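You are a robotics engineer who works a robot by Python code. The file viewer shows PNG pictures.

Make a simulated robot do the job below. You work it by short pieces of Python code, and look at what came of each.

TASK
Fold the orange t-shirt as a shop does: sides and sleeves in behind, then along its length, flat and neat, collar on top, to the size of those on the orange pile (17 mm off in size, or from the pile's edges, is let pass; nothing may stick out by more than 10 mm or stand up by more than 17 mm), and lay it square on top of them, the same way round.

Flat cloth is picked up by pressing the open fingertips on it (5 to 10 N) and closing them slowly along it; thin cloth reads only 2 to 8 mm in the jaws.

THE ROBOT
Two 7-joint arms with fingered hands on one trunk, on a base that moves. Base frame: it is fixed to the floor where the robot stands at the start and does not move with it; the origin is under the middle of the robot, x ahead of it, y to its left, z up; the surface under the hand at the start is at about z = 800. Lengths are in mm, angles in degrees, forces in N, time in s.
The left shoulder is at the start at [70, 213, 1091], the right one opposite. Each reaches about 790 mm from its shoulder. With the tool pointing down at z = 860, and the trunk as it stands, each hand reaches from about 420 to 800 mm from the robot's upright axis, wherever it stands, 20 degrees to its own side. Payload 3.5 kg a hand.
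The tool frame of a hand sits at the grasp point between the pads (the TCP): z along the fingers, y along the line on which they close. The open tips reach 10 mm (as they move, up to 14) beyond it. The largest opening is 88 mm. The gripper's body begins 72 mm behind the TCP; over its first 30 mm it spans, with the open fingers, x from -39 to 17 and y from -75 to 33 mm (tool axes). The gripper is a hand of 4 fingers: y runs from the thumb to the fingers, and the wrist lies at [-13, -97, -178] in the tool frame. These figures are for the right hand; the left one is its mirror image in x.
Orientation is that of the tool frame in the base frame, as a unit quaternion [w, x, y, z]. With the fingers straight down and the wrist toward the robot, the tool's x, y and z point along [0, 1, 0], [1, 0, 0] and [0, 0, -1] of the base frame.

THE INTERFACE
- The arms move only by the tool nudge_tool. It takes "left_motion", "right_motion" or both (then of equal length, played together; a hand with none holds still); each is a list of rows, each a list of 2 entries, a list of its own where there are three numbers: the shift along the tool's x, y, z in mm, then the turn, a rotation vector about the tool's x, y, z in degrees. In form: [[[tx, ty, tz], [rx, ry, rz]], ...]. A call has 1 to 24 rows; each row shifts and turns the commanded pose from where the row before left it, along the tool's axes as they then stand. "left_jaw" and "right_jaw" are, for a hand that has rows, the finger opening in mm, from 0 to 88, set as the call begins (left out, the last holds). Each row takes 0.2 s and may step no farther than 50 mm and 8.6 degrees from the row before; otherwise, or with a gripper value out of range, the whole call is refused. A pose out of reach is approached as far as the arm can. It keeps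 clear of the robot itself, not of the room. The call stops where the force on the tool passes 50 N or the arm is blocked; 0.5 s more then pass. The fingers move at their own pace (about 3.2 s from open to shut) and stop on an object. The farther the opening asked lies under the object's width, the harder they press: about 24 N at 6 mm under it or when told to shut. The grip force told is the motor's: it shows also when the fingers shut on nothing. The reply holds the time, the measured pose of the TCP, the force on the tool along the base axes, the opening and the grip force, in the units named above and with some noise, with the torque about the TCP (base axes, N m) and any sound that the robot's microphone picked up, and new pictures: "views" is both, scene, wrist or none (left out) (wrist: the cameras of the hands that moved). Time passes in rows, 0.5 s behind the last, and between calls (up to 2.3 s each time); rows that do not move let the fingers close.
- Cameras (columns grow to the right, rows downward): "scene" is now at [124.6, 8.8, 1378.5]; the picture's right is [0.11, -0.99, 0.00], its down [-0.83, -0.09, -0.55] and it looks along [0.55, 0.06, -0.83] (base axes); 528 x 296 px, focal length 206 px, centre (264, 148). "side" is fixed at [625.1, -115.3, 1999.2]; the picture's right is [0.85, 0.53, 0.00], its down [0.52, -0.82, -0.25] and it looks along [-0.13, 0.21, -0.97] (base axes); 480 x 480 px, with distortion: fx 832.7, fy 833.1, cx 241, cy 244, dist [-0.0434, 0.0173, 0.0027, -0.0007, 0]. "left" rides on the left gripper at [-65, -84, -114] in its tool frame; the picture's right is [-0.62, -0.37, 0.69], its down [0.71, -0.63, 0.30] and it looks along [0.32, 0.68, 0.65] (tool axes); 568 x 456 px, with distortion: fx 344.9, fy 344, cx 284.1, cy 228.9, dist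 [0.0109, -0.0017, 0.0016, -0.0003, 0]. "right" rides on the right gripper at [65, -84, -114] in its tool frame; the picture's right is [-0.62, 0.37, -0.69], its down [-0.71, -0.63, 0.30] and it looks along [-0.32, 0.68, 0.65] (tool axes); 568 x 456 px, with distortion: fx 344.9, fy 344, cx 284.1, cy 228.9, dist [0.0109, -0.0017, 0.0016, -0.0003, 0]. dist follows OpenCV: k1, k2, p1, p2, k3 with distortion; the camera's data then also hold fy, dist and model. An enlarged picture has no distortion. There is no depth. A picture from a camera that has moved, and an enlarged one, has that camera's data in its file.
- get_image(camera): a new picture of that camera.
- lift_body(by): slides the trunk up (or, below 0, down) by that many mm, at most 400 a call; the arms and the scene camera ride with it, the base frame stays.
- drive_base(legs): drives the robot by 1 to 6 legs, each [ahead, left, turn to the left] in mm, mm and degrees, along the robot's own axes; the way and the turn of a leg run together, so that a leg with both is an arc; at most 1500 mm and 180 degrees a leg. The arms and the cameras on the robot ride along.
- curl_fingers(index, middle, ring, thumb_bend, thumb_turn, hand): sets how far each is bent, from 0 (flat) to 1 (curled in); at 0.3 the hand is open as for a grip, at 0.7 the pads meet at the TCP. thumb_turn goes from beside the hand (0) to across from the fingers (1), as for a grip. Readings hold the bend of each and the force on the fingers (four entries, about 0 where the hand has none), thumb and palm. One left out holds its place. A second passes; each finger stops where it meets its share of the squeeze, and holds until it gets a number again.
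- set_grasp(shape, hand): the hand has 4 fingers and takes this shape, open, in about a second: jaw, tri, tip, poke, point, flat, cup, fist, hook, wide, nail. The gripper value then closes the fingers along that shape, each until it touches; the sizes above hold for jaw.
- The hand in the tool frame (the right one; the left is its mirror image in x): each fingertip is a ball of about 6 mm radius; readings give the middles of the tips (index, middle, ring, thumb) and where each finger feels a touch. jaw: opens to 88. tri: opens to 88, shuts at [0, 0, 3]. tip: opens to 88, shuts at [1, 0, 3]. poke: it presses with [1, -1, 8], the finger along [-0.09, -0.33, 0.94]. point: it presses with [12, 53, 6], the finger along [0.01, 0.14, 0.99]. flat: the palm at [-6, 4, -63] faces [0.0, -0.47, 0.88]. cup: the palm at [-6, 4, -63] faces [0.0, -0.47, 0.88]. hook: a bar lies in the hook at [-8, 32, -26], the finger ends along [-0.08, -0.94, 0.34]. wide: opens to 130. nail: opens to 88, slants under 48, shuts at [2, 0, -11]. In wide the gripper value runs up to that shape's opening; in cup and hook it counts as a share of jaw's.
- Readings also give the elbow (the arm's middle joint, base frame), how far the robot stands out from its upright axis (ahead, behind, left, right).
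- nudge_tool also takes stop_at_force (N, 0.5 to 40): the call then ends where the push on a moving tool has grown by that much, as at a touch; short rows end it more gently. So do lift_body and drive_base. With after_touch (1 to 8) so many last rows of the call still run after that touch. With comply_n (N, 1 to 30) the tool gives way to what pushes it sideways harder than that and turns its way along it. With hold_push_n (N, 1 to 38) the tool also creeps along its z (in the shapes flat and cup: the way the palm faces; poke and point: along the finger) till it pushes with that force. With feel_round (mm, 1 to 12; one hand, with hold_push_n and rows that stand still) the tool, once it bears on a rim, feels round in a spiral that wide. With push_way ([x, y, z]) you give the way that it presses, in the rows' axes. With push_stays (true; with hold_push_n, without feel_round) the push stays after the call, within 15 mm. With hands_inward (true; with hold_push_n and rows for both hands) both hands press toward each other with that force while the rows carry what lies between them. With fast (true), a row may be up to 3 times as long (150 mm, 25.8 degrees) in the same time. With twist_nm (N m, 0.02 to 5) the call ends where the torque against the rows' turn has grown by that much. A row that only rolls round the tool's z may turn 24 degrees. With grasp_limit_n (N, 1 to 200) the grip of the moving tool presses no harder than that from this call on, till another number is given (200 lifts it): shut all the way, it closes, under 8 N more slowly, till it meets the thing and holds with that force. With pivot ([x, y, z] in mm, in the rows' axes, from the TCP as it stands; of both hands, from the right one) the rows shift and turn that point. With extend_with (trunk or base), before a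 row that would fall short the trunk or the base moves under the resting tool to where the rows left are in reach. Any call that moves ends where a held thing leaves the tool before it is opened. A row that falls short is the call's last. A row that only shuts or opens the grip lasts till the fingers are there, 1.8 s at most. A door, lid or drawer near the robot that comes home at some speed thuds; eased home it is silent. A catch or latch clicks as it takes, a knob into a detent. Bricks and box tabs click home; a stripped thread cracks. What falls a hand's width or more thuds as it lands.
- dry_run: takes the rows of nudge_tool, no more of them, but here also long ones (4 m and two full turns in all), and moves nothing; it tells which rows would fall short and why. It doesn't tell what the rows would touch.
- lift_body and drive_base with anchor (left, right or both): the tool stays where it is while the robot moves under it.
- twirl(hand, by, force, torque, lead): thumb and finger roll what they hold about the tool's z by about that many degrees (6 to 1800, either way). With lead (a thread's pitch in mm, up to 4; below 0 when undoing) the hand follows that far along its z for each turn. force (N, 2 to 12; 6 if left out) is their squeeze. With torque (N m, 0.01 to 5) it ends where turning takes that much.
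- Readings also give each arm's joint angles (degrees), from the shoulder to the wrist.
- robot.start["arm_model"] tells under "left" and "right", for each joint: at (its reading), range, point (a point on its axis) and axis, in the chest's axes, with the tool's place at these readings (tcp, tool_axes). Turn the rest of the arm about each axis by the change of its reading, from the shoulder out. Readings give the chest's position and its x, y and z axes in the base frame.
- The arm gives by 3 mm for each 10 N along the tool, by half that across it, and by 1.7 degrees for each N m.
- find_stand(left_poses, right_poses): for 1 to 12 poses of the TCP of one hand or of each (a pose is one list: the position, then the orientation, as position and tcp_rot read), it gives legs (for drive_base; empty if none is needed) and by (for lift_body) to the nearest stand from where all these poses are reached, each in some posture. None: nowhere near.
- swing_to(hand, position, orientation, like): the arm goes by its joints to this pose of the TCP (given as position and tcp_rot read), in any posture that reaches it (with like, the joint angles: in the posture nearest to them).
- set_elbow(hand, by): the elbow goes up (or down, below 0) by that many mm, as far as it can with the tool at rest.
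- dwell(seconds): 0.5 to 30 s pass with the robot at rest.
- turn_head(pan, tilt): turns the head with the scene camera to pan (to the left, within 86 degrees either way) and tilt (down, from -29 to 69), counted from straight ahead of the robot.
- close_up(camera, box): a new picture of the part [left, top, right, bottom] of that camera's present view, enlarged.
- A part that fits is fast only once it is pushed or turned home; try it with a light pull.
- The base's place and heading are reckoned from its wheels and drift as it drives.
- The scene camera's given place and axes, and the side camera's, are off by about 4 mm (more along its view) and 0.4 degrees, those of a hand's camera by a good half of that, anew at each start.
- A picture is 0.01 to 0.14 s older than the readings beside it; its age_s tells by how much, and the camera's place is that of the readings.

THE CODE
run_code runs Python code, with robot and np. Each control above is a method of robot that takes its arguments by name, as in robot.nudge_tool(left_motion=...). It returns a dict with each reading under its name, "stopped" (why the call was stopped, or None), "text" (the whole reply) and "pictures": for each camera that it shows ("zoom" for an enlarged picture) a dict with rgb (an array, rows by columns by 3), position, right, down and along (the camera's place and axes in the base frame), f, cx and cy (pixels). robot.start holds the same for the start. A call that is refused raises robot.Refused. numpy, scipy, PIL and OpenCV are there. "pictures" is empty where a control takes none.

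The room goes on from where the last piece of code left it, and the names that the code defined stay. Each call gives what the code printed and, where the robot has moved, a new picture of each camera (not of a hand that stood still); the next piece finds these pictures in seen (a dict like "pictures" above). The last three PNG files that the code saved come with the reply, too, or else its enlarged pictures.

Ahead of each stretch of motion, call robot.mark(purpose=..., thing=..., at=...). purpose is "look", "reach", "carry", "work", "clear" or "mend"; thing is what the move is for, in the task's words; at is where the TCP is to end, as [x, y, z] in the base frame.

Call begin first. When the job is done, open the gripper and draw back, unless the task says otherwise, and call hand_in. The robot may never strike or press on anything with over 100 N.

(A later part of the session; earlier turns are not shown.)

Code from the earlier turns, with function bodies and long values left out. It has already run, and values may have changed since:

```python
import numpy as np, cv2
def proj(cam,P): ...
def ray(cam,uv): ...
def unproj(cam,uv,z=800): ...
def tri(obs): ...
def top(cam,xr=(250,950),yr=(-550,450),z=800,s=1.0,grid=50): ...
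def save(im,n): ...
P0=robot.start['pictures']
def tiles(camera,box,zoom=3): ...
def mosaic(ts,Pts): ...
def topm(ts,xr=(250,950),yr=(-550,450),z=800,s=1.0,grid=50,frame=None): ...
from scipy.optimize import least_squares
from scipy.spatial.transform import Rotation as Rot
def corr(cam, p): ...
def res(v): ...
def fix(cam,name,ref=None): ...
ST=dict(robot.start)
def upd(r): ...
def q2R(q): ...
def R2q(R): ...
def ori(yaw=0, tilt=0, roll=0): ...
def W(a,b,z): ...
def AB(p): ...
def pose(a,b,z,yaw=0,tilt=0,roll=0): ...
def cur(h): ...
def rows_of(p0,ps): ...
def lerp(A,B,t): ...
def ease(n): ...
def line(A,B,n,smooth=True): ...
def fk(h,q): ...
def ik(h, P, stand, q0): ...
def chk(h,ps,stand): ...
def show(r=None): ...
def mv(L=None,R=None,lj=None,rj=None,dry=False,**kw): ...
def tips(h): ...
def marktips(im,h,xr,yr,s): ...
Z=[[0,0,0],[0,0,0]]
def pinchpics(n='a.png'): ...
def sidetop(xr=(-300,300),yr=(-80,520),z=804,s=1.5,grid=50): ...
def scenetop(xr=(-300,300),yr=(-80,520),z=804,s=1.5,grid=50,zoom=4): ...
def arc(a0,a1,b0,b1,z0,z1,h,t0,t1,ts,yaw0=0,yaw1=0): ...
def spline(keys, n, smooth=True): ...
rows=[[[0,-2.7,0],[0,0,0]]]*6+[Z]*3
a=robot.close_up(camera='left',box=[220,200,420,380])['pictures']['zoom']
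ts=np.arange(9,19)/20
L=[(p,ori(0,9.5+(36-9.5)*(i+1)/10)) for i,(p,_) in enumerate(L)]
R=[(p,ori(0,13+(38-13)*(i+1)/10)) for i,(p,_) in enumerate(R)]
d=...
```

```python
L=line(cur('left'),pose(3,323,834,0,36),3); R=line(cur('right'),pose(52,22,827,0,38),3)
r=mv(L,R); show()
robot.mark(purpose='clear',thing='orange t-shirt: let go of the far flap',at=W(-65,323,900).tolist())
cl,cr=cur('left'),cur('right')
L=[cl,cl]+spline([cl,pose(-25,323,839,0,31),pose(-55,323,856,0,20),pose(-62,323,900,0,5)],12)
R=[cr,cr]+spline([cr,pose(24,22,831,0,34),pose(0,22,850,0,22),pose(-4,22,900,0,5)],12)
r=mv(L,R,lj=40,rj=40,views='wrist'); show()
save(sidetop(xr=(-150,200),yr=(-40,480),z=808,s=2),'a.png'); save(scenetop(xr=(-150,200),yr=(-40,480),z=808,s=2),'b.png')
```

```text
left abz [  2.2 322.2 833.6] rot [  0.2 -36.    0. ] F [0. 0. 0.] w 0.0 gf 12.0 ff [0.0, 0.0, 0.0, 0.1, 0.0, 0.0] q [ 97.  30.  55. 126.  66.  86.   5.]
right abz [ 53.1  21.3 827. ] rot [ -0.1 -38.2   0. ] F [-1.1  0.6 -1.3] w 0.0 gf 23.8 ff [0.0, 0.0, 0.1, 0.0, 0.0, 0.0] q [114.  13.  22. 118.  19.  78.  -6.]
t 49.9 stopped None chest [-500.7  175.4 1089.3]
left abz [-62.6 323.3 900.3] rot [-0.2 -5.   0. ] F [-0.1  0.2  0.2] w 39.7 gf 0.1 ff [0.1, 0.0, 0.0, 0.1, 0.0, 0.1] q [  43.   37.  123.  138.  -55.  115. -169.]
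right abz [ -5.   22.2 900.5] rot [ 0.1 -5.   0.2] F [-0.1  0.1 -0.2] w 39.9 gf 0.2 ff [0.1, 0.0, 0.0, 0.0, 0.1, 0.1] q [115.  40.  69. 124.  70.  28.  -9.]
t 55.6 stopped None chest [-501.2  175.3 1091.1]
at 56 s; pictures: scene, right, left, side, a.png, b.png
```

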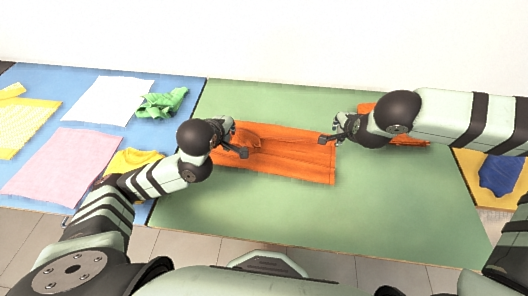

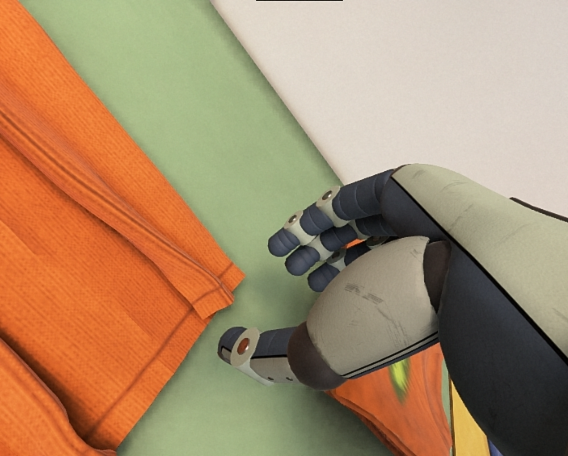

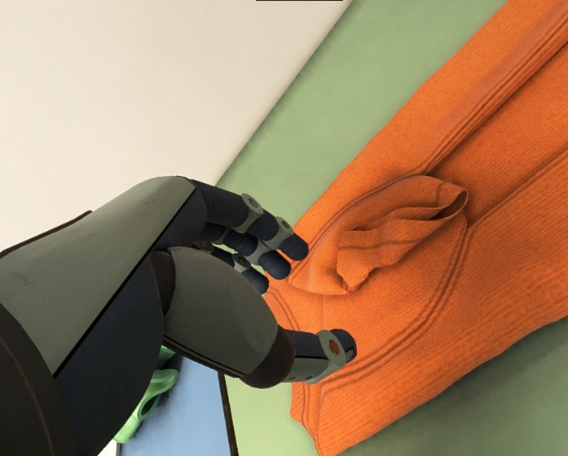

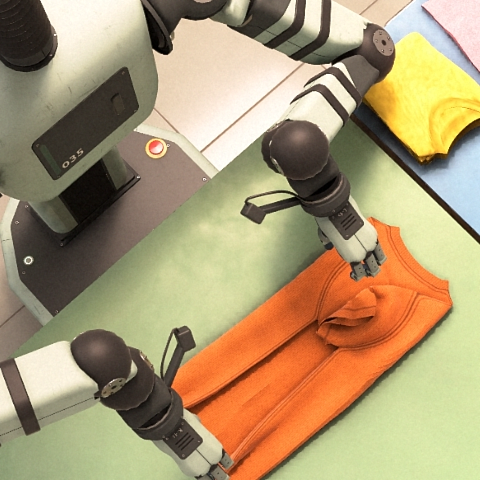

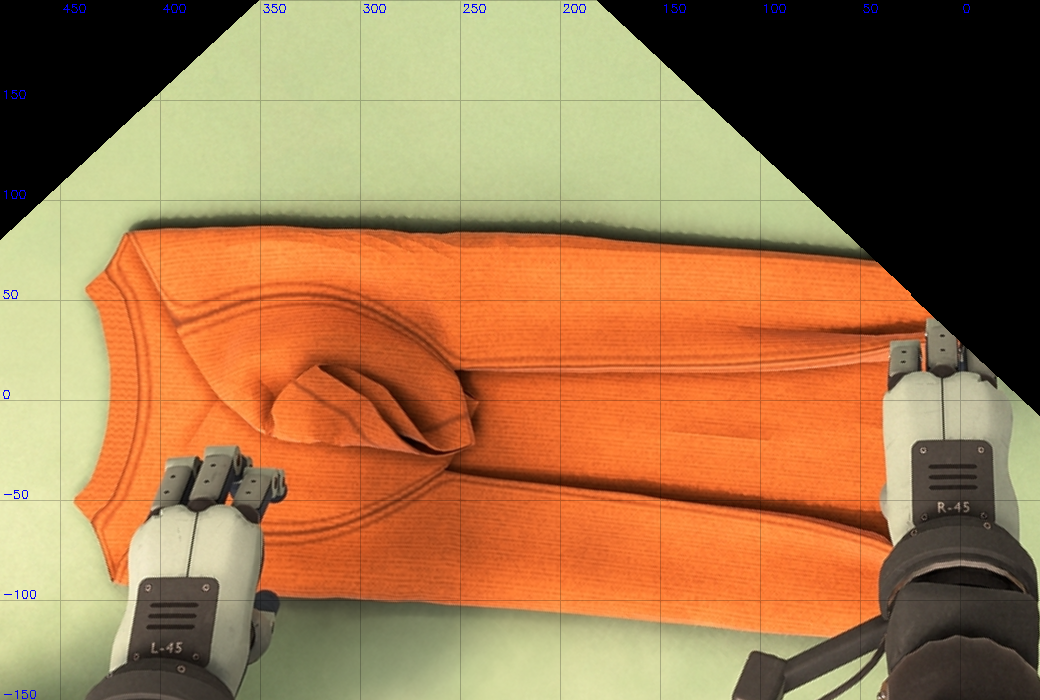

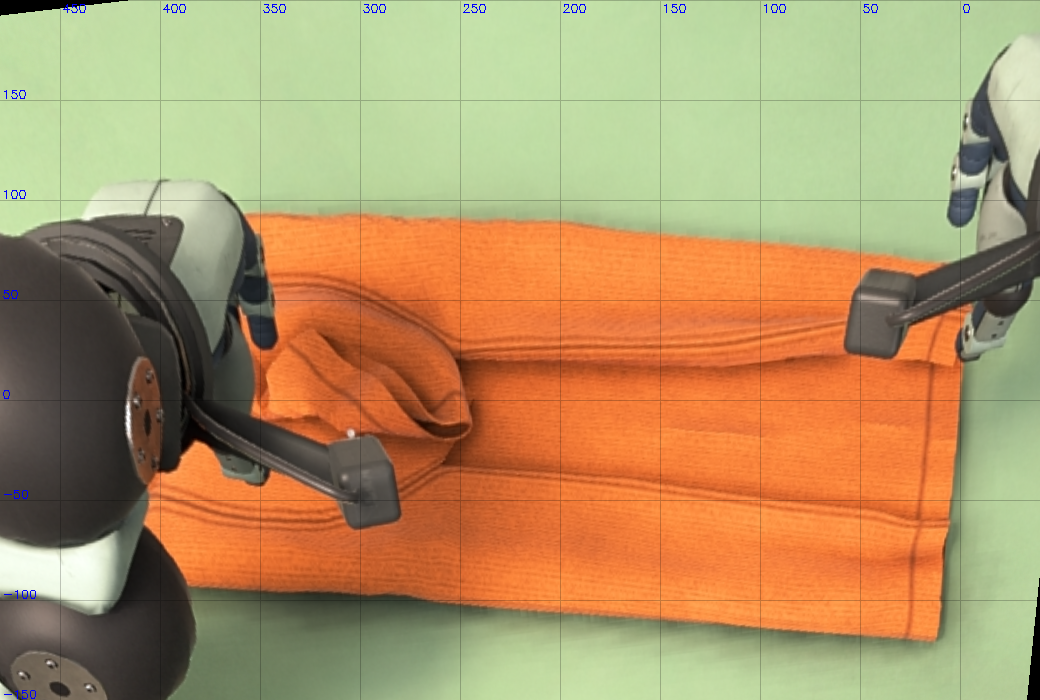

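```python
print(r['text'])
print('elbow',AB(ST['left_elbow']),AB(ST['right_elbow']))
n=robot.get_image(camera='side')['pictures']['side']['rgb']
save(cv2.resize(np.hstack([P0['side']['rgb'][0:200,320:480],n[0:200,320:480]]),None,fx=3,fy=3,interpolation=cv2.INTER_CUBIC),'a.png')
a=robot.close_up(camera='left',box=[280,150,500,330])['pictures']['zoom']
b=robot.close_up(camera='right',box=[60,180,290,360])['pictures']['zoom']
save(np.hstack([a['rgb'],b['rgb']]),'b.png')
c=robot.close_up(camera='side',box=[300,260,410,370])['pictures']['zoom']; save(c['rgb'],'c.png')
```

```text
time: 55.6
left_position: [604.2, 175.8, 900.3]
left_tcp_rot: [0.036, 0.792, 0.609, 0.025]
left_contact_force: [-0.1, 0.2, 0.2]
left_ft_torque: [-0.01, 0.0, 0.0]
left_gripper_width: 39.7
left_gripper_force: 0.1
left_shape: jaw
left_bend: [0.52, 0.52, 0.52, 0.51, 1.0]
left_finger forces: [0.1, 0.0, 0.0, 0.1, 0.0, 0.1]
left_fingertips: [[-4.8, 26.2, 3.0], [9.0, 25.8, 3.0], [23.7, 26.1, -0.1], [-0.4, -26.2, 2.1]]
left_joint angles: [43.4, 37.2, 122.7, 137.5, -54.7, 115.2, -169.3]
left_elbow: [477.1, 443.9, 921.0]
right_position: [582.5, -130.0, 900.5]
right_tcp_rot: [0.034, 0.791, 0.61, 0.027]
right_contact_force: [-0.1, 0.1, -0.2]
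right_ft_torque: [-0.01, -0.03, -0.01]
right_gripper_width: 39.9
right_gripper_force: 0.2
right_shape: jaw
right_bend: [0.52, 0.52, 0.52, 0.51, 1.0]
right_finger forces: [0.1, 0.0, 0.0, 0.0, 0.1, 0.1]
right_fingertips: [[4.9, 26.5, 2.9], [-9.1, 25.9, 3.0], [-23.2, 26.9, 0.0], [-0.4, -26.8, 1.7]]
right_joint angles: [115.2, 40.0, 69.2, 123.6, 69.7, 28.1, -8.9]
right_elbow: [329.1, -297.0, 1186.0]
left joints allow a turn about the tool's z of: [0.0, 0.0]
right joints allow a turn about the tool's z of: [140.0, -210.0]
trunk travel left (down, up): [-654.0, 186.0]
robot x, y, heading: [134.1, 143.0, -14.4]
stands out: [550.0, 260.0, 440.0, 450.0]
chest position: [142.3, 145.6, 1091.1]
chest axes: [[0.9682, -0.2501, -0.0029], [0.2501, 0.9682, -0.0001], [0.0028, -0.0007, 1.0]]
head pan, tilt: [6.4, 56.4]
elbow [-254.39  549.67  921.  ] [-206.91 -204.37 1186.  ]
at 56 s; pictures: a.png, b.png, c.png
```

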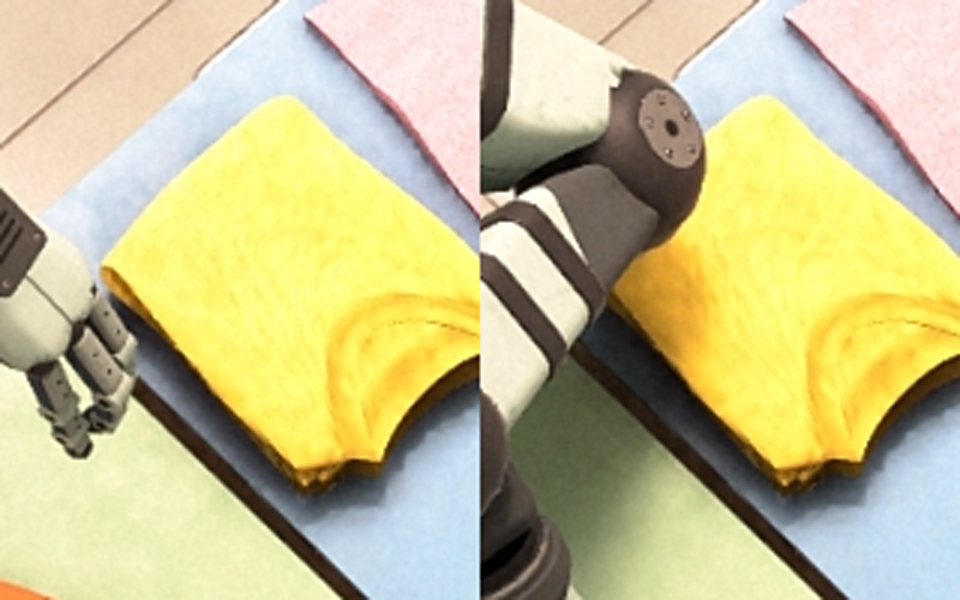

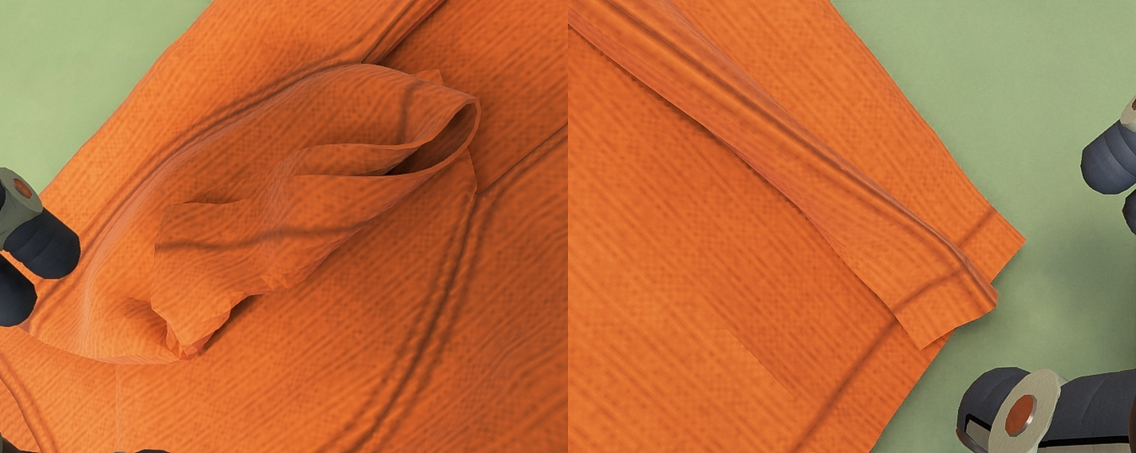

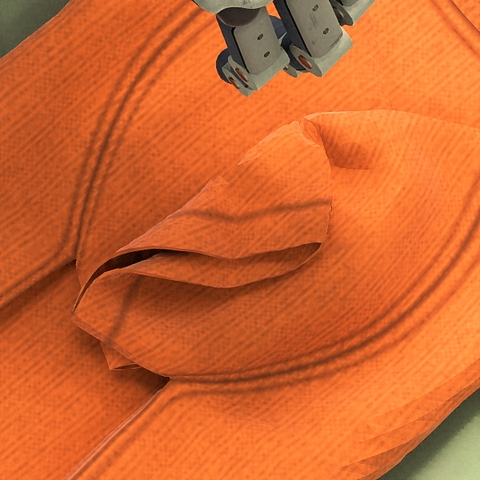

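```python
for pa,pc in [((160,207),(320,243)),((476,98),(73,315)),((185,358),(305,121)),((300,175),(232,286)),((477,194),(75,260)),((372,64),(170,378))]:
    p,e_=tri([(fix(a,'left'),pa),(fix(c,'side'),pc)]); print(AB(p).round(1),np.round(e_,1).tolist())
e=robot.close_up(camera='scene',box=[280,130,368,190])['pictures']['zoom']; save(cv2.resize(e['rgb'],None,fx=2,fy=2,interpolation=cv2.INTER_CUBIC),'a.png')
stand=(*AB(ST['chest position'])[:2],0.45,ST['chest position'][2])
def fkw(h,q):
    p,R,el=fk(h,q); C=np.array(ST['chest axes']).T; c0=np.array(ST['chest position'])
    return C@p+c0,C@R,C@el+c0
q0=np.array(ST['left_joint angles'])
print(AB(fkw('left',q0)[0]),AB(fkw('left',q0)[2]))
for tgt in [pose(60,315,900,0,0),pose(40,315,930,0,0)]:
    q1,e1=ik('left',tgt,stand,np.array([120,25,46,100,42,20,-20.])); print(q1,e1)
    for t in np.linspace(0,1,9):
        p,R,el=fkw('left',q0+(q1-q0)*t); print(t,AB(p).round(),AB(el).round(),R[:,2].round(2))
# null space at the present pose
q=q0.copy()
for k in range(14):
    qq=q.copy(); qq[0]+=12
    q,e1=ik('left',cur('left'),stand,qq); print(q.round(),round(e1,1),AB(fkw('left',q)[2]).round())
```

```text
[ 17.4 316.9 831.7] [[3.2, -2.9], [2.5, -3.0]]
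[-21.1 242.3 819.3] [[-1.5, 0.6], [-1.0, 0.4]]
[-14.7 344.  815.2] [[-2.2, 2.2], [-1.5, 2.2]]
[  7.4 287.3 810.4] [[-5.5, 3.6], [-4.4, 3.4]]
[-34.  257.9 808.9] [[1.1, -0.6], [0.7, -0.5]]
[ 15.  251.4 813.1] [[-3.5, 2.0], [-2.8, 1.5]]
[-64.9  322.39 901.5 ] [-254.04  548.55  920.6 ]
[124.34  24.15  48.92 102.17  48.62  10.31 -15.41] 0.0006314361832191946
0.0 [-65. 322. 901.] [-254.  549.  921.] [ 0.09 -0.02 -1.  ]
0.125 [-11. 286. 943.] [-225.  540.  949.] [ 0.36 -0.08 -0.93]
0.25 [ 22. 231. 981.] [-200.  531.  982.] [ 0.55 -0.21 -0.81]
0.375 [ 33. 171. 998.] [-182.  523. 1020.] [ 0.6  -0.36 -0.71]
0.5 [ 32. 126. 985.] [-170.  516. 1061.] [ 0.53 -0.47 -0.7 ]
0.625 [ 31. 113. 949.] [-165.  509. 1104.] [ 0.39 -0.47 -0.79]
0.75 [ 38. 145. 909.] [-168.  502. 1147.] [ 0.25 -0.34 -0.91]
0.875 [ 51. 217. 887.] [-178.  496. 1191.] [ 0.12 -0.15 -0.98]
1.0 [ 60. 315. 898.] [-196.  491. 1233.] [-0.  0. -1.]
[129.73  25.77  50.27 107.34  51.9    8.09 -12.54] 0.0007928055742164931
0.0 [-65. 322. 901.] [-254.  549.  921.] [ 0.09 -0.02 -1.  ]
0.125 [-11. 285. 951.] [-223.  541.  952.] [ 0.38 -0.09 -0.92]
0.25 [ 19. 228. 997.] [-199.  533.  988.] [ 0.58 -0.23 -0.78]
0.375 [  26.  166. 1019.] [-181.  526. 1029.] [ 0.62 -0.4  -0.68]
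0.5 [  20.  119. 1009.] [-171.  520. 1074.] [ 0.53 -0.51 -0.67]
0.625 [ 16. 108. 974.] [-169.  513. 1120.] [ 0.39 -0.5  -0.78]
0.75 [ 22. 142. 934.] [-175.  508. 1166.] [ 0.25 -0.35 -0.9 ]
0.875 [ 34. 216. 915.] [-190.  503. 1211.] [ 0.12 -0.15 -0.98]
1.0 [ 40. 315. 928.] [-213.  498. 1253.] [-0.  0. -1.]
[  27.   27.  143.  138.  -33.  111. -168.] 5.8 [-292.  509.  862.]
[  27.   27.  143.  138.  -33.  111. -168.] 5.8 [-292.  509.  862.]
[  27.   27.  143.  138.  -33.  111. -168.] 5.8 [-292.  509.  862.]
[  27.   27.  143.  138.  -33.  111. -168.] 5.8 [-292.  509.  862.]
[  27.   27.  143.  138.  -33.  111. -168.] 5.8 [-292.  509.  862.]
[  27.   27.  143.  138.  -33.  111. -168.] 5.8 [-292.  509.  862.]
[  27.   27.  143.  138.  -33.  111. -168.] 5.8 [-292.  509.  862.]
[  27.   27.  143.  138.  -33.  111. -168.] 5.8 [-292.  509.  862.]
[  27.   27.  143.  138.  -33.  111. -168.] 5.8 [-292.  509.  862.]
[  27.   27.  143.  138.  -33.  111. -168.] 5.8 [-292.  509.  862.]
[  27.   27.  143.  138.  -33.  111. -168.] 5.8 [-292.  509.  862.]
[  27.   27.  143.  138.  -33.  111. -168.] 5.8 [-292.  509.  862.]
[  27.   27.  143.  138.  -33.  111. -168.] 5.8 [-292.  509.  862.]
[  27.   27.  143.  138.  -33.  111. -168.] 5.8 [-292.  509.  862.]
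at 56 s; pictures: a.png
```

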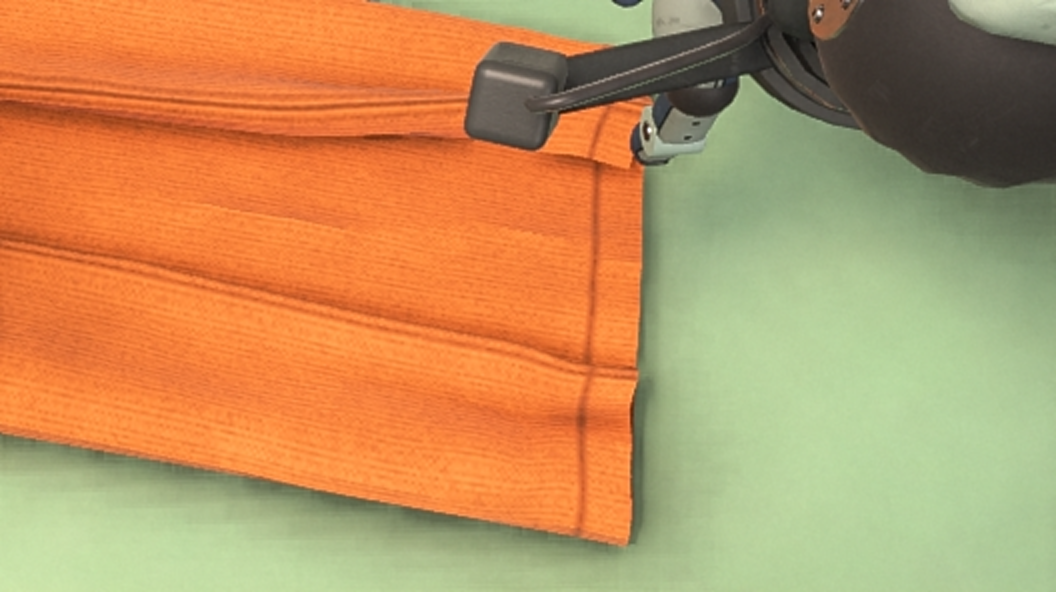

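```python
def ik_el(h,P,q0,zel):
    def f(q):
        p,R,el=fkw(h,q); return np.concatenate([p-P[0],np.degrees(Rot.from_matrix(P[1].T@R).as_rotvec())*3,[(el[2]-zel)*0.3],(q-q0)*0.003])
    s=least_squares(f,q0,max_nfev=80); return s.x,np.linalg.norm(s.fun[:7])
for P in (cur('left'),pose(40,315,900,0,0)):
    q=q0.copy(); print('---')
    for zel in range(920,1260,30):
        q,e1=ik_el('left',P,q,zel); print(zel,q.round(),round(e1,1),AB(fkw('left',q)[2]).round())
print(robot.dry_run(left_motion=rows_of(cur('left'),line(cur('left'),pose(40,315,900),6)))['text'])
```

```text
---
920 [  43.   37.  123.  137.  -56.  115. -171.] 0.0 [-254.  548.  920.]
950 [  52.   40.  112.  137.  -66.  116. -172.] 0.0 [-240.  560.  950.]
980 [  61.   42.  100.  136.  -76.  117. -172.] 0.0 [-226.  566.  980.]
1010 [  70.   42.   89.  136.  -85.  117. -173.] 0.0 [-214.  567. 1010.]
1040 [  79.   41.   78.  136.  -94.  118. -173.] 0.0 [-202.  564. 1040.]
1070 [  88.   39.   67.  135. -102.  119. -174.] 0.0 [-192.  556. 1070.]
1100 [  96.   36.   57.  135. -111.  121. -174.] 0.0 [-183.  543. 1100.]
1130 [ 103.   31.   47.  134. -121.  122. -173.] 0.0 [-175.  524. 1130.]
1160 [ 109.   25.   37.  134. -131.  123. -173.] 0.0 [-169.  497. 1160.]
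1190 [ 115.   16.   26.  134. -143.  125. -171.] 0.0 [-165.  458. 1190.]
1220 [ 121.   -2.   10.  133. -164.  127. -167.] 0.0 [-169.  375. 1220.]
1250 [ 123.   -8.    5.  132. -171.  129. -166.] 7.9 [-174.  346. 1225.]
---
920 [  49.   19.  133.  105.  -69.  114. -201.] 0.0 [-207.  467.  920.]
950 [  57.   23.  121.  102.  -84.  119. -207.] 0.0 [-192.  482.  950.]
980 [  64.   25.  110.  100.  -96.  125. -210.] 0.0 [-181.  491.  980.]
1010 [  72.   27.   99.   97. -106.  130. -211.] 0.0 [-172.  496. 1010.]
1040 [  80.   27.   87.   95. -115.  137. -211.] 0.0 [-165.  497. 1040.]
1070 [  87.   26.   76.   93. -123.  143. -209.] 0.0 [-159.  493. 1070.]
1100 [  94.   23.   63.   91. -131.  150. -207.] 0.0 [-155.  483. 1100.]
1130 [ 101.   19.   50.   89. -139.  157. -202.] 0.0 [-152.  466. 1130.]
1160 [ 108.   12.   35.   86. -150.  165. -195.] 0.0 [-151.  436. 1160.]
1190 [ 115.   -7.    4.   83. -175.  175. -173.] 0.2 [-159.  350. 1189.]
1220 [ 116.   -8.    4.   84. -175.  174. -173.] 8.8 [-160.  349. 1192.]
1250 [ 116.   -8.    4.   85. -175.  174. -173.] 17.3 [-161.  349. 1195.]
left hand would fall short: row 3, 4, 5 (row 3: joint 3, 7 at its end (1 is at the shoulder); short by 12.0 mm and 1.0 degrees; another posture of the arm reaches the last pose; with extend_with the robot looks for a place from which the rows are in reach)
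left fingertips at the last pose, as now bent (base frame): [[726.0, 130.0, 897.0], [729.0, 143.0, 897.0], [733.0, 157.0, 900.0], [676.0, 148.0, 898.0]]
at 56 s; pictures: scene, side
```

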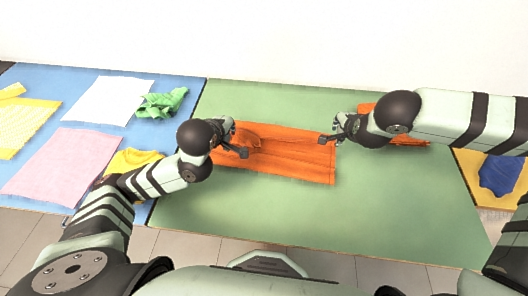

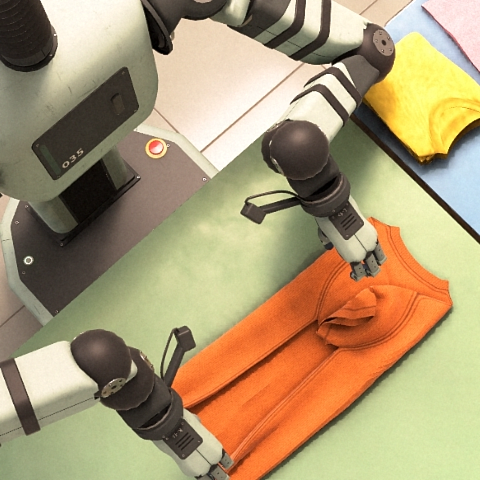

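```python
def swing_eval(h,q0,q1):
    P=[];E=[];Cm=[]
    for t in np.linspace(0,1,13):
        p,R,el=fkw(h,q0+(q1-q0)*t); P.append(AB(p)); E.append(AB(el)); Cm.append(AB(p+R@np.array([-65,-84,-114])))
    return np.array(P),np.array(E),np.array(Cm)
for tgt,n in [(pose(30,320,900,0,10),'a'),(pose(30,320,900,0,25),'b'),(pose(30,350,900,-20,10),'c'),(pose(30,350,900,20,10),'d'),(pose(30,330,900,-40,0),'e'),(pose(20,315,890,0,-15),'f')]:
    for zel in (1120,1180,1230):
        q1,e1=ik_el('left',tgt,np.array([110,30,55,110,55,30,-10.]),zel)
        P,E,Cm=swing_eval('left',q0,q1)
        print(n,zel,q1.round(),round(e1,1),'minb',P[:,1].min().round(),'minz',P[:,2].min().round(),'maxz',P[:,2].max().round(),'maxa',P[:,0].max().round(),'cam minb',Cm[:,1].min().round())
```

```text
a 1120 [ 97.  39.  90. 115.  77.  39. -19.] 0.0 minb 207.0 minz 900.0 maxz 993.0 maxa 44.0 cam minb 179.0
a 1180 [113.  36.  68. 117.  64.  33. -14.] 0.0 minb 173.0 minz 900.0 maxz 999.0 maxa 31.0 cam minb 160.0
a 1230 [125.  29.  50. 118.  51.  29.  -9.] 0.0 minb 136.0 minz 896.0 maxz 1001.0 maxa 30.0 cam minb 140.0
b 1120 [ 98.  41.  79. 124.  68.  59. -16.] 0.0 minb 226.0 minz 900.0 maxz 974.0 maxa 30.0 cam minb 181.0
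b 1180 [114.  35.  59. 125.  58.  55.  -8.] 0.0 minb 190.0 minz 900.0 maxz 978.0 maxa 30.0 cam minb 159.0
b 1230 [125.  26.  43. 125.  49.  52.  -0.] 0.0 minb 149.0 minz 894.0 maxz 979.0 maxa 30.0 cam minb 135.0
c 1120 [100.  56.  82. 116.  50.  24. -57.] 0.0 minb 258.0 minz 900.0 maxz 1003.0 maxa 64.0 cam minb 225.0
c 1180 [120.  50.  54. 117.  36.  20. -51.] 0.0 minb 221.0 minz 900.0 maxz 1004.0 maxa 50.0 cam minb 202.0
c 1230 [132.  41.  35. 117.  23.  18. -45.] 0.0 minb 182.0 minz 900.0 maxz 1000.0 maxa 35.0 cam minb 178.0
d 1120 [ 96.  31.  91. 110. 100.  40.  11.] 0.0 minb 190.0 minz 892.0 maxz 979.0 maxa 40.0 cam minb 160.0
d 1180 [111.  29.  70. 112.  84.  33.  14.] 0.0 minb 153.0 minz 887.0 maxz 986.0 maxa 30.0 cam minb 142.0
d 1230 [123.  23.  53. 114.  71.  27.  18.] 0.0 minb 114.0 minz 878.0 maxz 992.0 maxa 30.0 cam minb 122.0
e 1120 [ 98.  49.  89. 102.  57.   3. -76.] 0.0 minb 231.0 minz 900.0 maxz 1010.0 maxa 88.0 cam minb 222.0
e 1180 [117.  45.  60. 104.  40.  -3. -68.] 0.0 minb 190.0 minz 900.0 maxz 1012.0 maxa 68.0 cam minb 198.0
e 1230 [129.  37.  38. 105.  23.  -7. -60.] 0.0 minb 148.0 minz 899.0 maxz 1010.0 maxa 44.0 cam minb 172.0
f 1120 [ 95.  30.  97.  92.  88.  14. -30.] 0.0 minb 188.0 minz 887.0 maxz 990.0 maxa 86.0 cam minb 173.0
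f 1180 [111.  29.  72.  96.  72.   3. -24.] 0.0 minb 141.0 minz 881.0 maxz 996.0 maxa 59.0 cam minb 151.0
f 1230 [123.  24.  52.  99.  55.  -6. -17.] 0.0 minb 97.0 minz 873.0 maxz 1002.0 maxa 36.0 cam minb 129.0
at 56 s; pictures: none, as the robot has not moved
```

```python
robot.mark(purpose='mend',thing='orange t-shirt: lay the far sleeve end flat',at=W(15,308,842).tolist())
tgt=pose(20,322,900,-10,0)
q1,e1=ik_el('left',tgt,np.array([110,30,55,110,55,30,-10.]),1160); P,E,Cm=swing_eval('left',q0,q1); print(q1.round(),P.min(0),Cm.min(0))
try:
    r=upd(robot.swing_to(hand='left',position=tgt[0].tolist(),orientation=R2q(tgt[1]).tolist(),like=q1.tolist())); show(); print(AB(ST['left_elbow']))
except robot.Refused as ex: print('refused',ex)
```

```text
[108.  41.  77. 111.  65.  19. -32.] [-64.9  187.15 900.  ] [-158.71  179.31  998.43]
left abz [ 19.5 322.1 900.1] rot [ 0.   0.  -9.8] F [-0.  -0.2  0.1] w 39.7 gf 0.1 ff [0.0, 0.0, 0.0, 0.0, 0.1, 0.0] q [111.  41.  74. 112.  64.  19. -31.]
right abz [ -4.6  22.7 900.1] rot [ 0.1 -5.   0.2] F [-0.5  0.2 -0.3] w 39.9 gf 0.0 ff [0.0, 0.0, 0.0, 0.0, 0.1, 0.0] q [115.  40.  69. 124.  70.  28.  -9.]
t 58.8 stopped None chest [-500.8  175.3 1091.2]
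[-208.13  562.08 1169.  ]
at 59 s; pictures: scene, left, side
```

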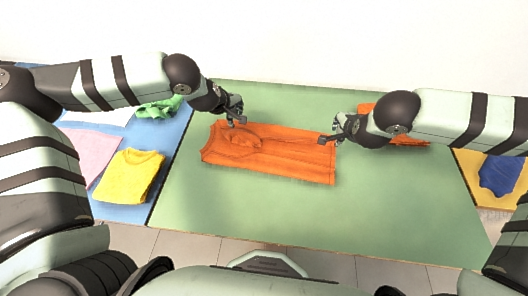

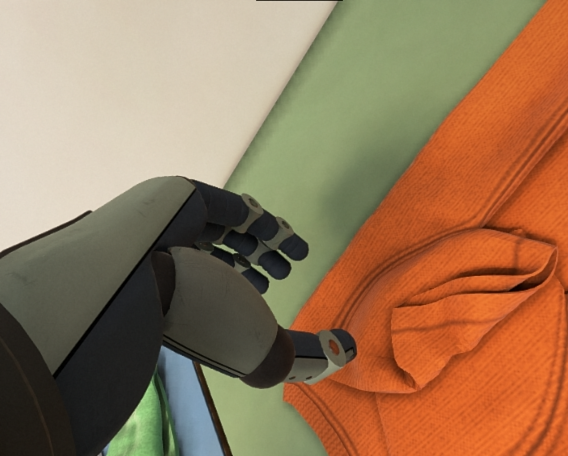

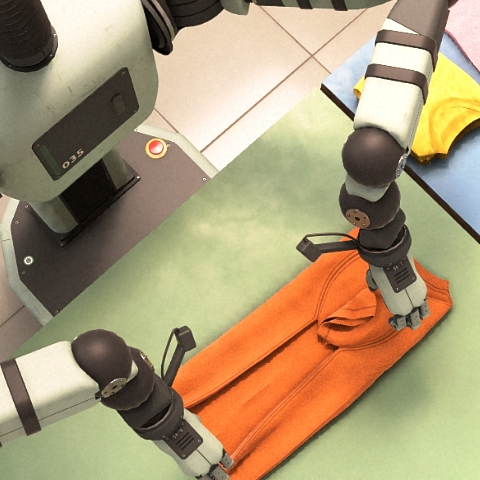

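```python
a2=robot.close_up(camera='left',box=[340,215,568,400])['pictures']['zoom']
b2=robot.close_up(camera='right',box=[0,250,256,456])['pictures']['zoom']
save(np.hstack([a2['rgb'],b2['rgb']]),'a.png')
ec=fix(e,'scene'); bc=fix(b,'right')
for pb,pe in [((924-568,348),(630,165)),((893-568,315),(595,157)),((965-568,265),(601,110)),((995-568,208),(612,47))]:
    p,e_=tri([(bc,pb),(ec,np.array(pe)/2)]); print(AB(p).round(1),np.round(e_,1).tolist())
save(scenetop(xr=(-150,130),yr=(-40,480),z=808,s=2.2,zoom=5),'b.png')
```

```text
[ 17.4   3.1 810.2] [[-2.3, 0.5], [0.7, -0.7]]
[ 19.5  14.5 809.1] [[-0.4, 0.1], [0.2, -0.1]]
[  4.6  26.8 861. ] [[-10.7, 10.8], [0.6, -4.9]]
[ 59.3  10.2 820. ] [[-0.6, 3.4], [-0.7, -1.3]]
at 59 s; pictures: a.png, b.png
```

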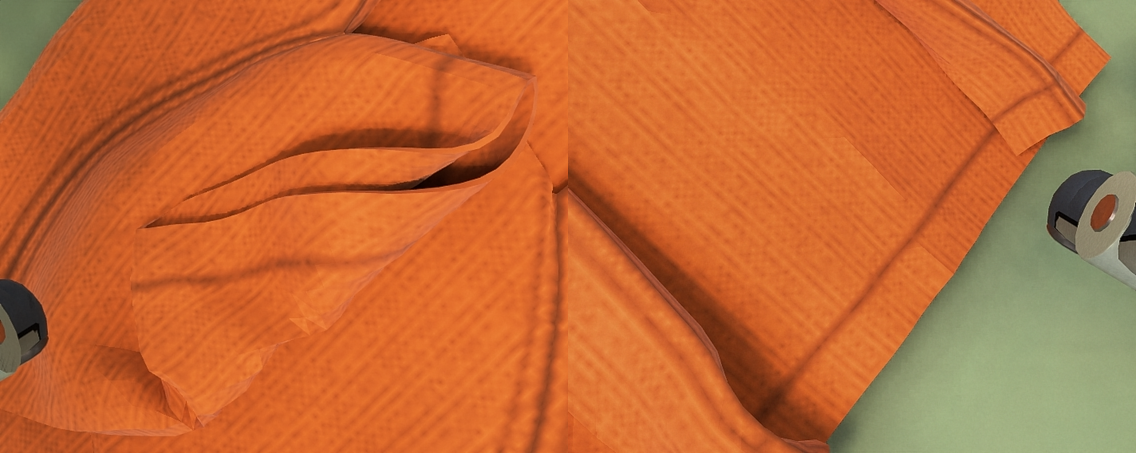

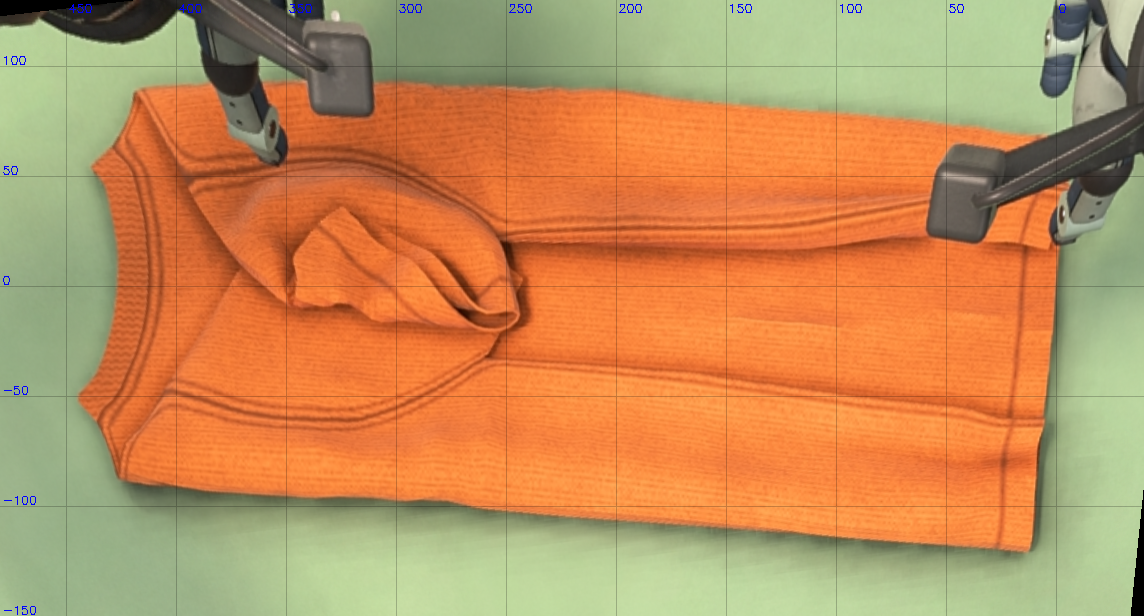

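```python
s1=fix(seen['scene'],'scene')
for pa,pb,sc in [((160,207),(146,229),(36,323)),((157,246),(133,292),(29,333)),((476,98),(533,76),(-14,244)),((185,358),(197,432),(-9,346)),((372,64),(352,33),(21,253))]:
    p,e_=tri([(fix(a,'left'),pa),(fix(a2,'left'),pb),(s1,proj(s1,W(*sc,808)))]); print(AB(p).round(1),np.round(e_,1).tolist())
def by_tip(a_,b_,z_,yaw,tilt,off):
    R_=ori(yaw,tilt); return (W(a_,b_,z_)-R_@np.array(off),R_)
offL=[2,31.5,3]
Lk=[cur('left'),by_tip(46,316,850,-5,-16,offL),by_tip(42,316,827,-5,-20,offL)]
Ls=[by_tip(42,316,827,-5,-20,offL),by_tip(0,316,826,-5,-20,offL),by_tip(-30,320,822,-5,-20,offL),by_tip(-62,324,822,-5,-20,offL)]
print(mv(spline(Lk,7)+spline(Ls,12),None,dry=True)['text'])
```

```text
[ 17.8 316.8 832. ] [[2.3, -4.4], [-4.5, 5.6], [0.1, 0.2]]
[ 13.8 328.4 826.6] [[-4.1, -0.8], [1.3, -5.2], [-0.2, 0.4]]
[-16.5 242.2 812.9] [[-3.2, 2.0], [2.6, 4.0], [0.4, -0.1]]
[-12.2 345.  812.4] [[-2.3, 0.4], [2.4, -2.8], [-0.1, 0.1]]
[ 19.3 251.4 809.3] [[-6.2, 0.8], [1.5, 1.3], [0.4, 0.2]]
every row is in reach
left fingertips at the last pose, as now bent (base frame): [[598.0, 171.0, 824.0], [603.0, 185.0, 824.0], [609.0, 197.0, 827.0], [553.0, 193.0, 843.0]]
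at 59 s; pictures: scene, side
```

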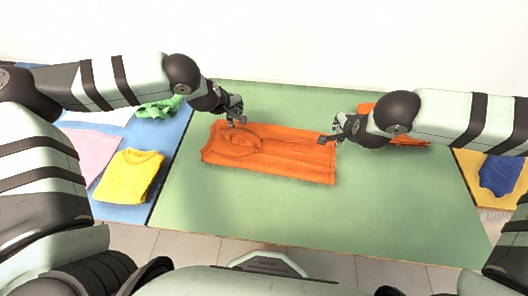

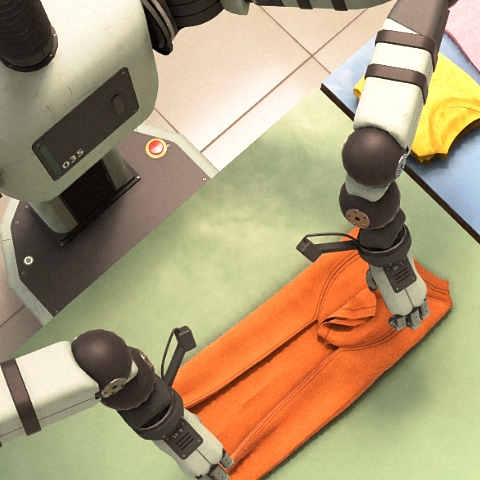

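```python
offL=[2,31.5,3]; offR=[-2,31.5,3]
Lk=[cur('left'),by_tip(42,311,855,-5,-14,offL),by_tip(38,310,827,-5,-20,offL)]
Ls=[Lk[-1],by_tip(0,311,826,-5,-20,offL),by_tip(-30,316,821,-5,-20,offL),by_tip(-66,322,820,-5,-20,offL)]
Rk=[cur('right'),by_tip(52,22,850,-4,-14,offR),by_tip(52,21,819,-4,-20,offR)]
Rs=[Rk[-1],by_tip(30,22,818,-4,-20,offR),by_tip(10,24,816,-4,-20,offR),by_tip(-8,25,816,-4,-20,offR)]
L=spline(Lk,8)+spline(Ls,14); R=spline(Rk,8)+spline(Rs,14)
d=mv(L,R,dry=True); print(d['text'])
if 'fall short' not in d['text']:
    r=mv(L,R,lj=50,rj=50,views='wrist'); show(); pinchpics('c.png')
    save(sidetop(xr=(-150,130),yr=(-40,480),z=808,s=2.2),'a.png'); save(scenetop(xr=(-150,130),yr=(-40,480),z=808,s=2.2,zoom=5),'b.png')
```

```text
every row is in reach
left fingertips at the last pose, as now bent (base frame): [[594.0, 171.0, 822.0], [599.0, 184.0, 822.0], [604.0, 197.0, 825.0], [549.0, 192.0, 841.0]]
right fingertips at the last pose, as now bent (base frame): [[578.0, -118.0, 818.0], [574.0, -132.0, 818.0], [570.0, -145.0, 820.0], [530.0, -107.0, 837.0]]
left abz [-94.3 322.3 834.4] rot [ 0.9 19.8 -5.2] F [ 0.3  0.2 -0.1] w 48.3 gf 0.1 ff [0.1, 0.0, 0.1, 0.0, 0.0, 0.0] q [110.  37.  68. 124.  70.   9. -11.]
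right abz [-36.1  29.1 829.3] rot [ 0.9 20.1 -3.9] F [0.8 0.  0.6] w 48.4 gf 0.0 ff [0.0, 0.0, 0.1, 0.1, 0.0, 0.0] q [107.  34.  68. 108.  70.   7. -12.]
t 63.8 stopped None chest [-500.7  175.2 1091. ]
at 64 s; pictures: scene, right, left, side, c.png, a.png, b.png
```

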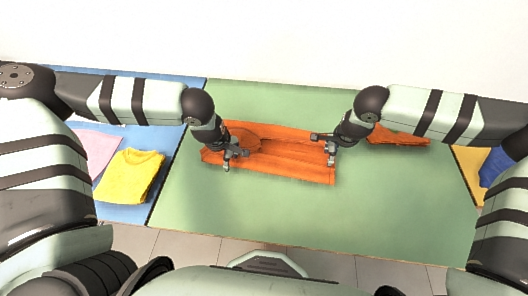

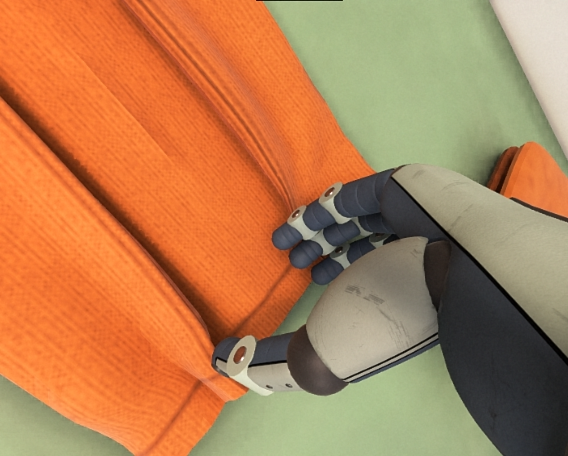

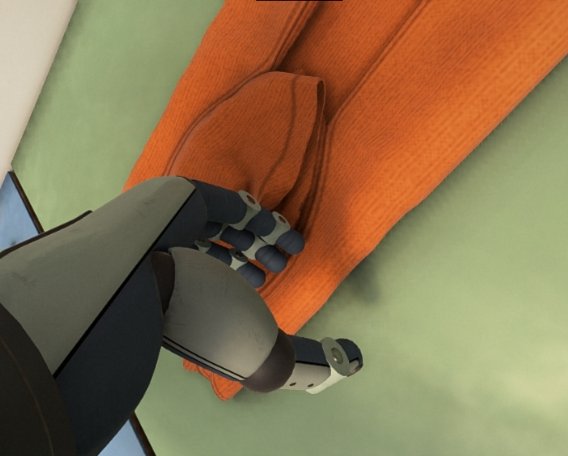

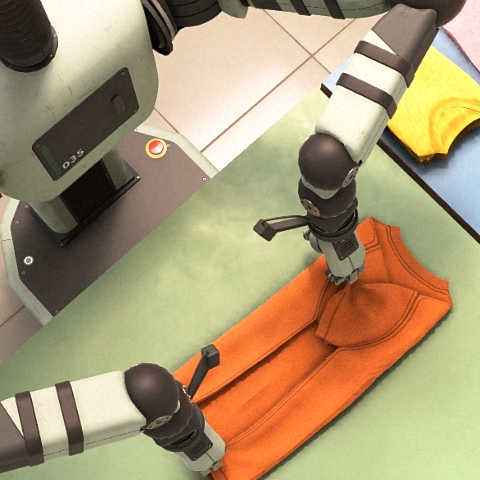

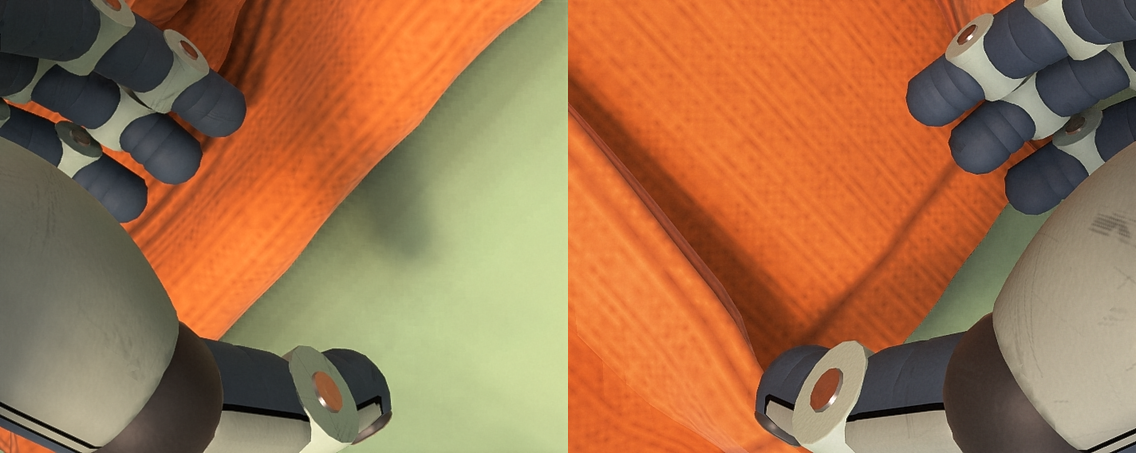

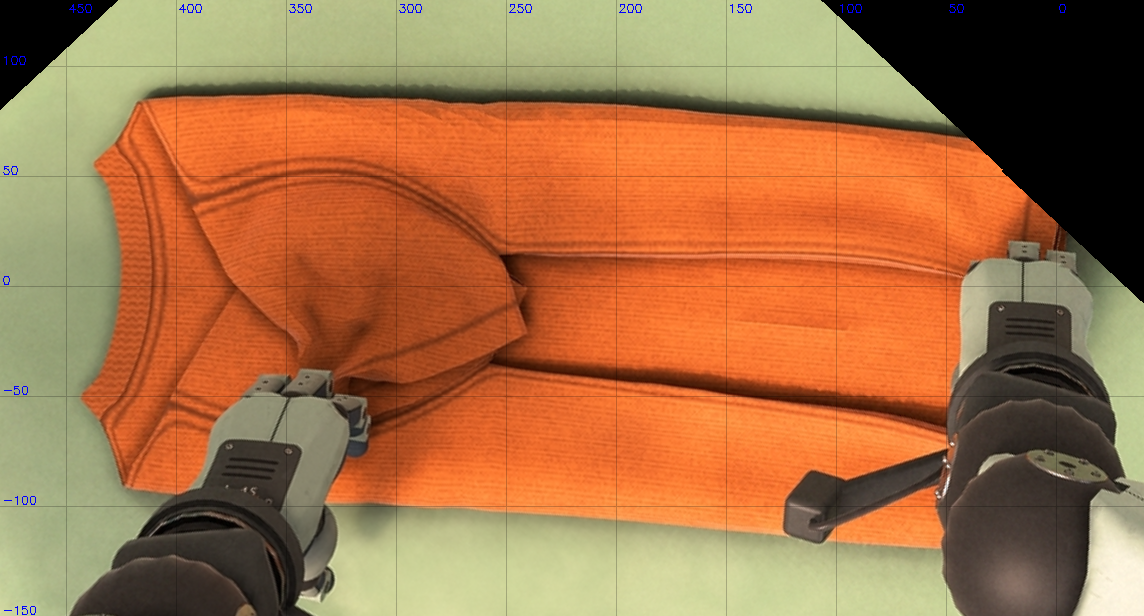

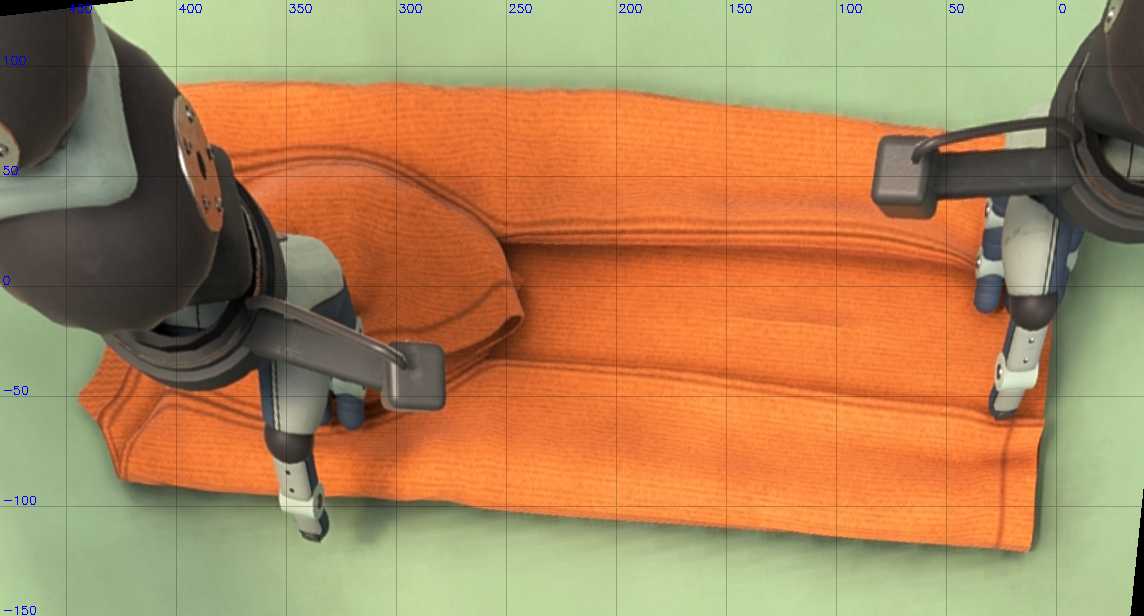

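```python
robot.mark(purpose='work',thing='orange t-shirt: smooth the near flap at the hem',at=W(-15,24,828).tolist())
offT=[0,-31,2]
Rk=[cur('right'),by_tip(-86,28,836,-4,-2,offT),by_tip(-93,26,819,-4,10,offT)]
Rs=[Rk[-1],by_tip(-75,25,817,-4,10,offT),by_tip(-48,24,816,-4,10,offT),by_tip(-36,24,826,-4,10,offT)]
R=spline(Rk,7)+spline(Rs,10)
L=spline([cur('left'),pose(-92,330,862,-15,-14),pose(-70,385,880,-50,-3),pose(-60,404,862,-68,0)],17)
d=mv(L,R,dry=True); print(d['text'])
if 'fall short' not in d['text']:
    r=mv(L,R,lj=28,views='wrist'); show(); pinchpics('c.png')
    save(sidetop(xr=(-150,130),yr=(-40,480),z=808,s=2.2),'a.png'); save(scenetop(xr=(-150,130),yr=(-40,480),z=808,s=2.2,zoom=5),'b.png')
```

```text
every row is in reach
left fingertips at the last pose, as now bent (base frame): [[626.0, 223.0, 858.0], [640.0, 224.0, 858.0], [654.0, 226.0, 861.0], [624.0, 286.0, 859.0]]
right fingertips at the last pose, as now bent (base frame): [[613.0, -136.0, 836.0], [608.0, -149.0, 836.0], [603.0, -162.0, 839.0], [552.0, -120.0, 826.0]]
left abz [-60.4 405.4 860.8] rot [ -0.5   0.2 -67.8] F [ 0.2  0.1 -0.1] w 28.5 gf 0.0 ff [0.0, 0.0, 0.0, 0.1, 0.0, 0.0] q [ 110.   67.   65.  112.   46.  -19. -107.]
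right abz [ -6.2  21.9 833.3] rot [ -0.5 -10.   -4. ] F [-0.3  0.1 -0.7] w 48.4 gf 0.1 ff [0.0, 0.0, 0.0, 0.0, 0.0, 0.1] q [116.  28.  48. 124.  57.  43.   5.]
t 67.8 stopped None chest [-501.2  176.4 1090.2]
at 68 s; pictures: scene, right, left, side, c.png, a.png, b.png
```

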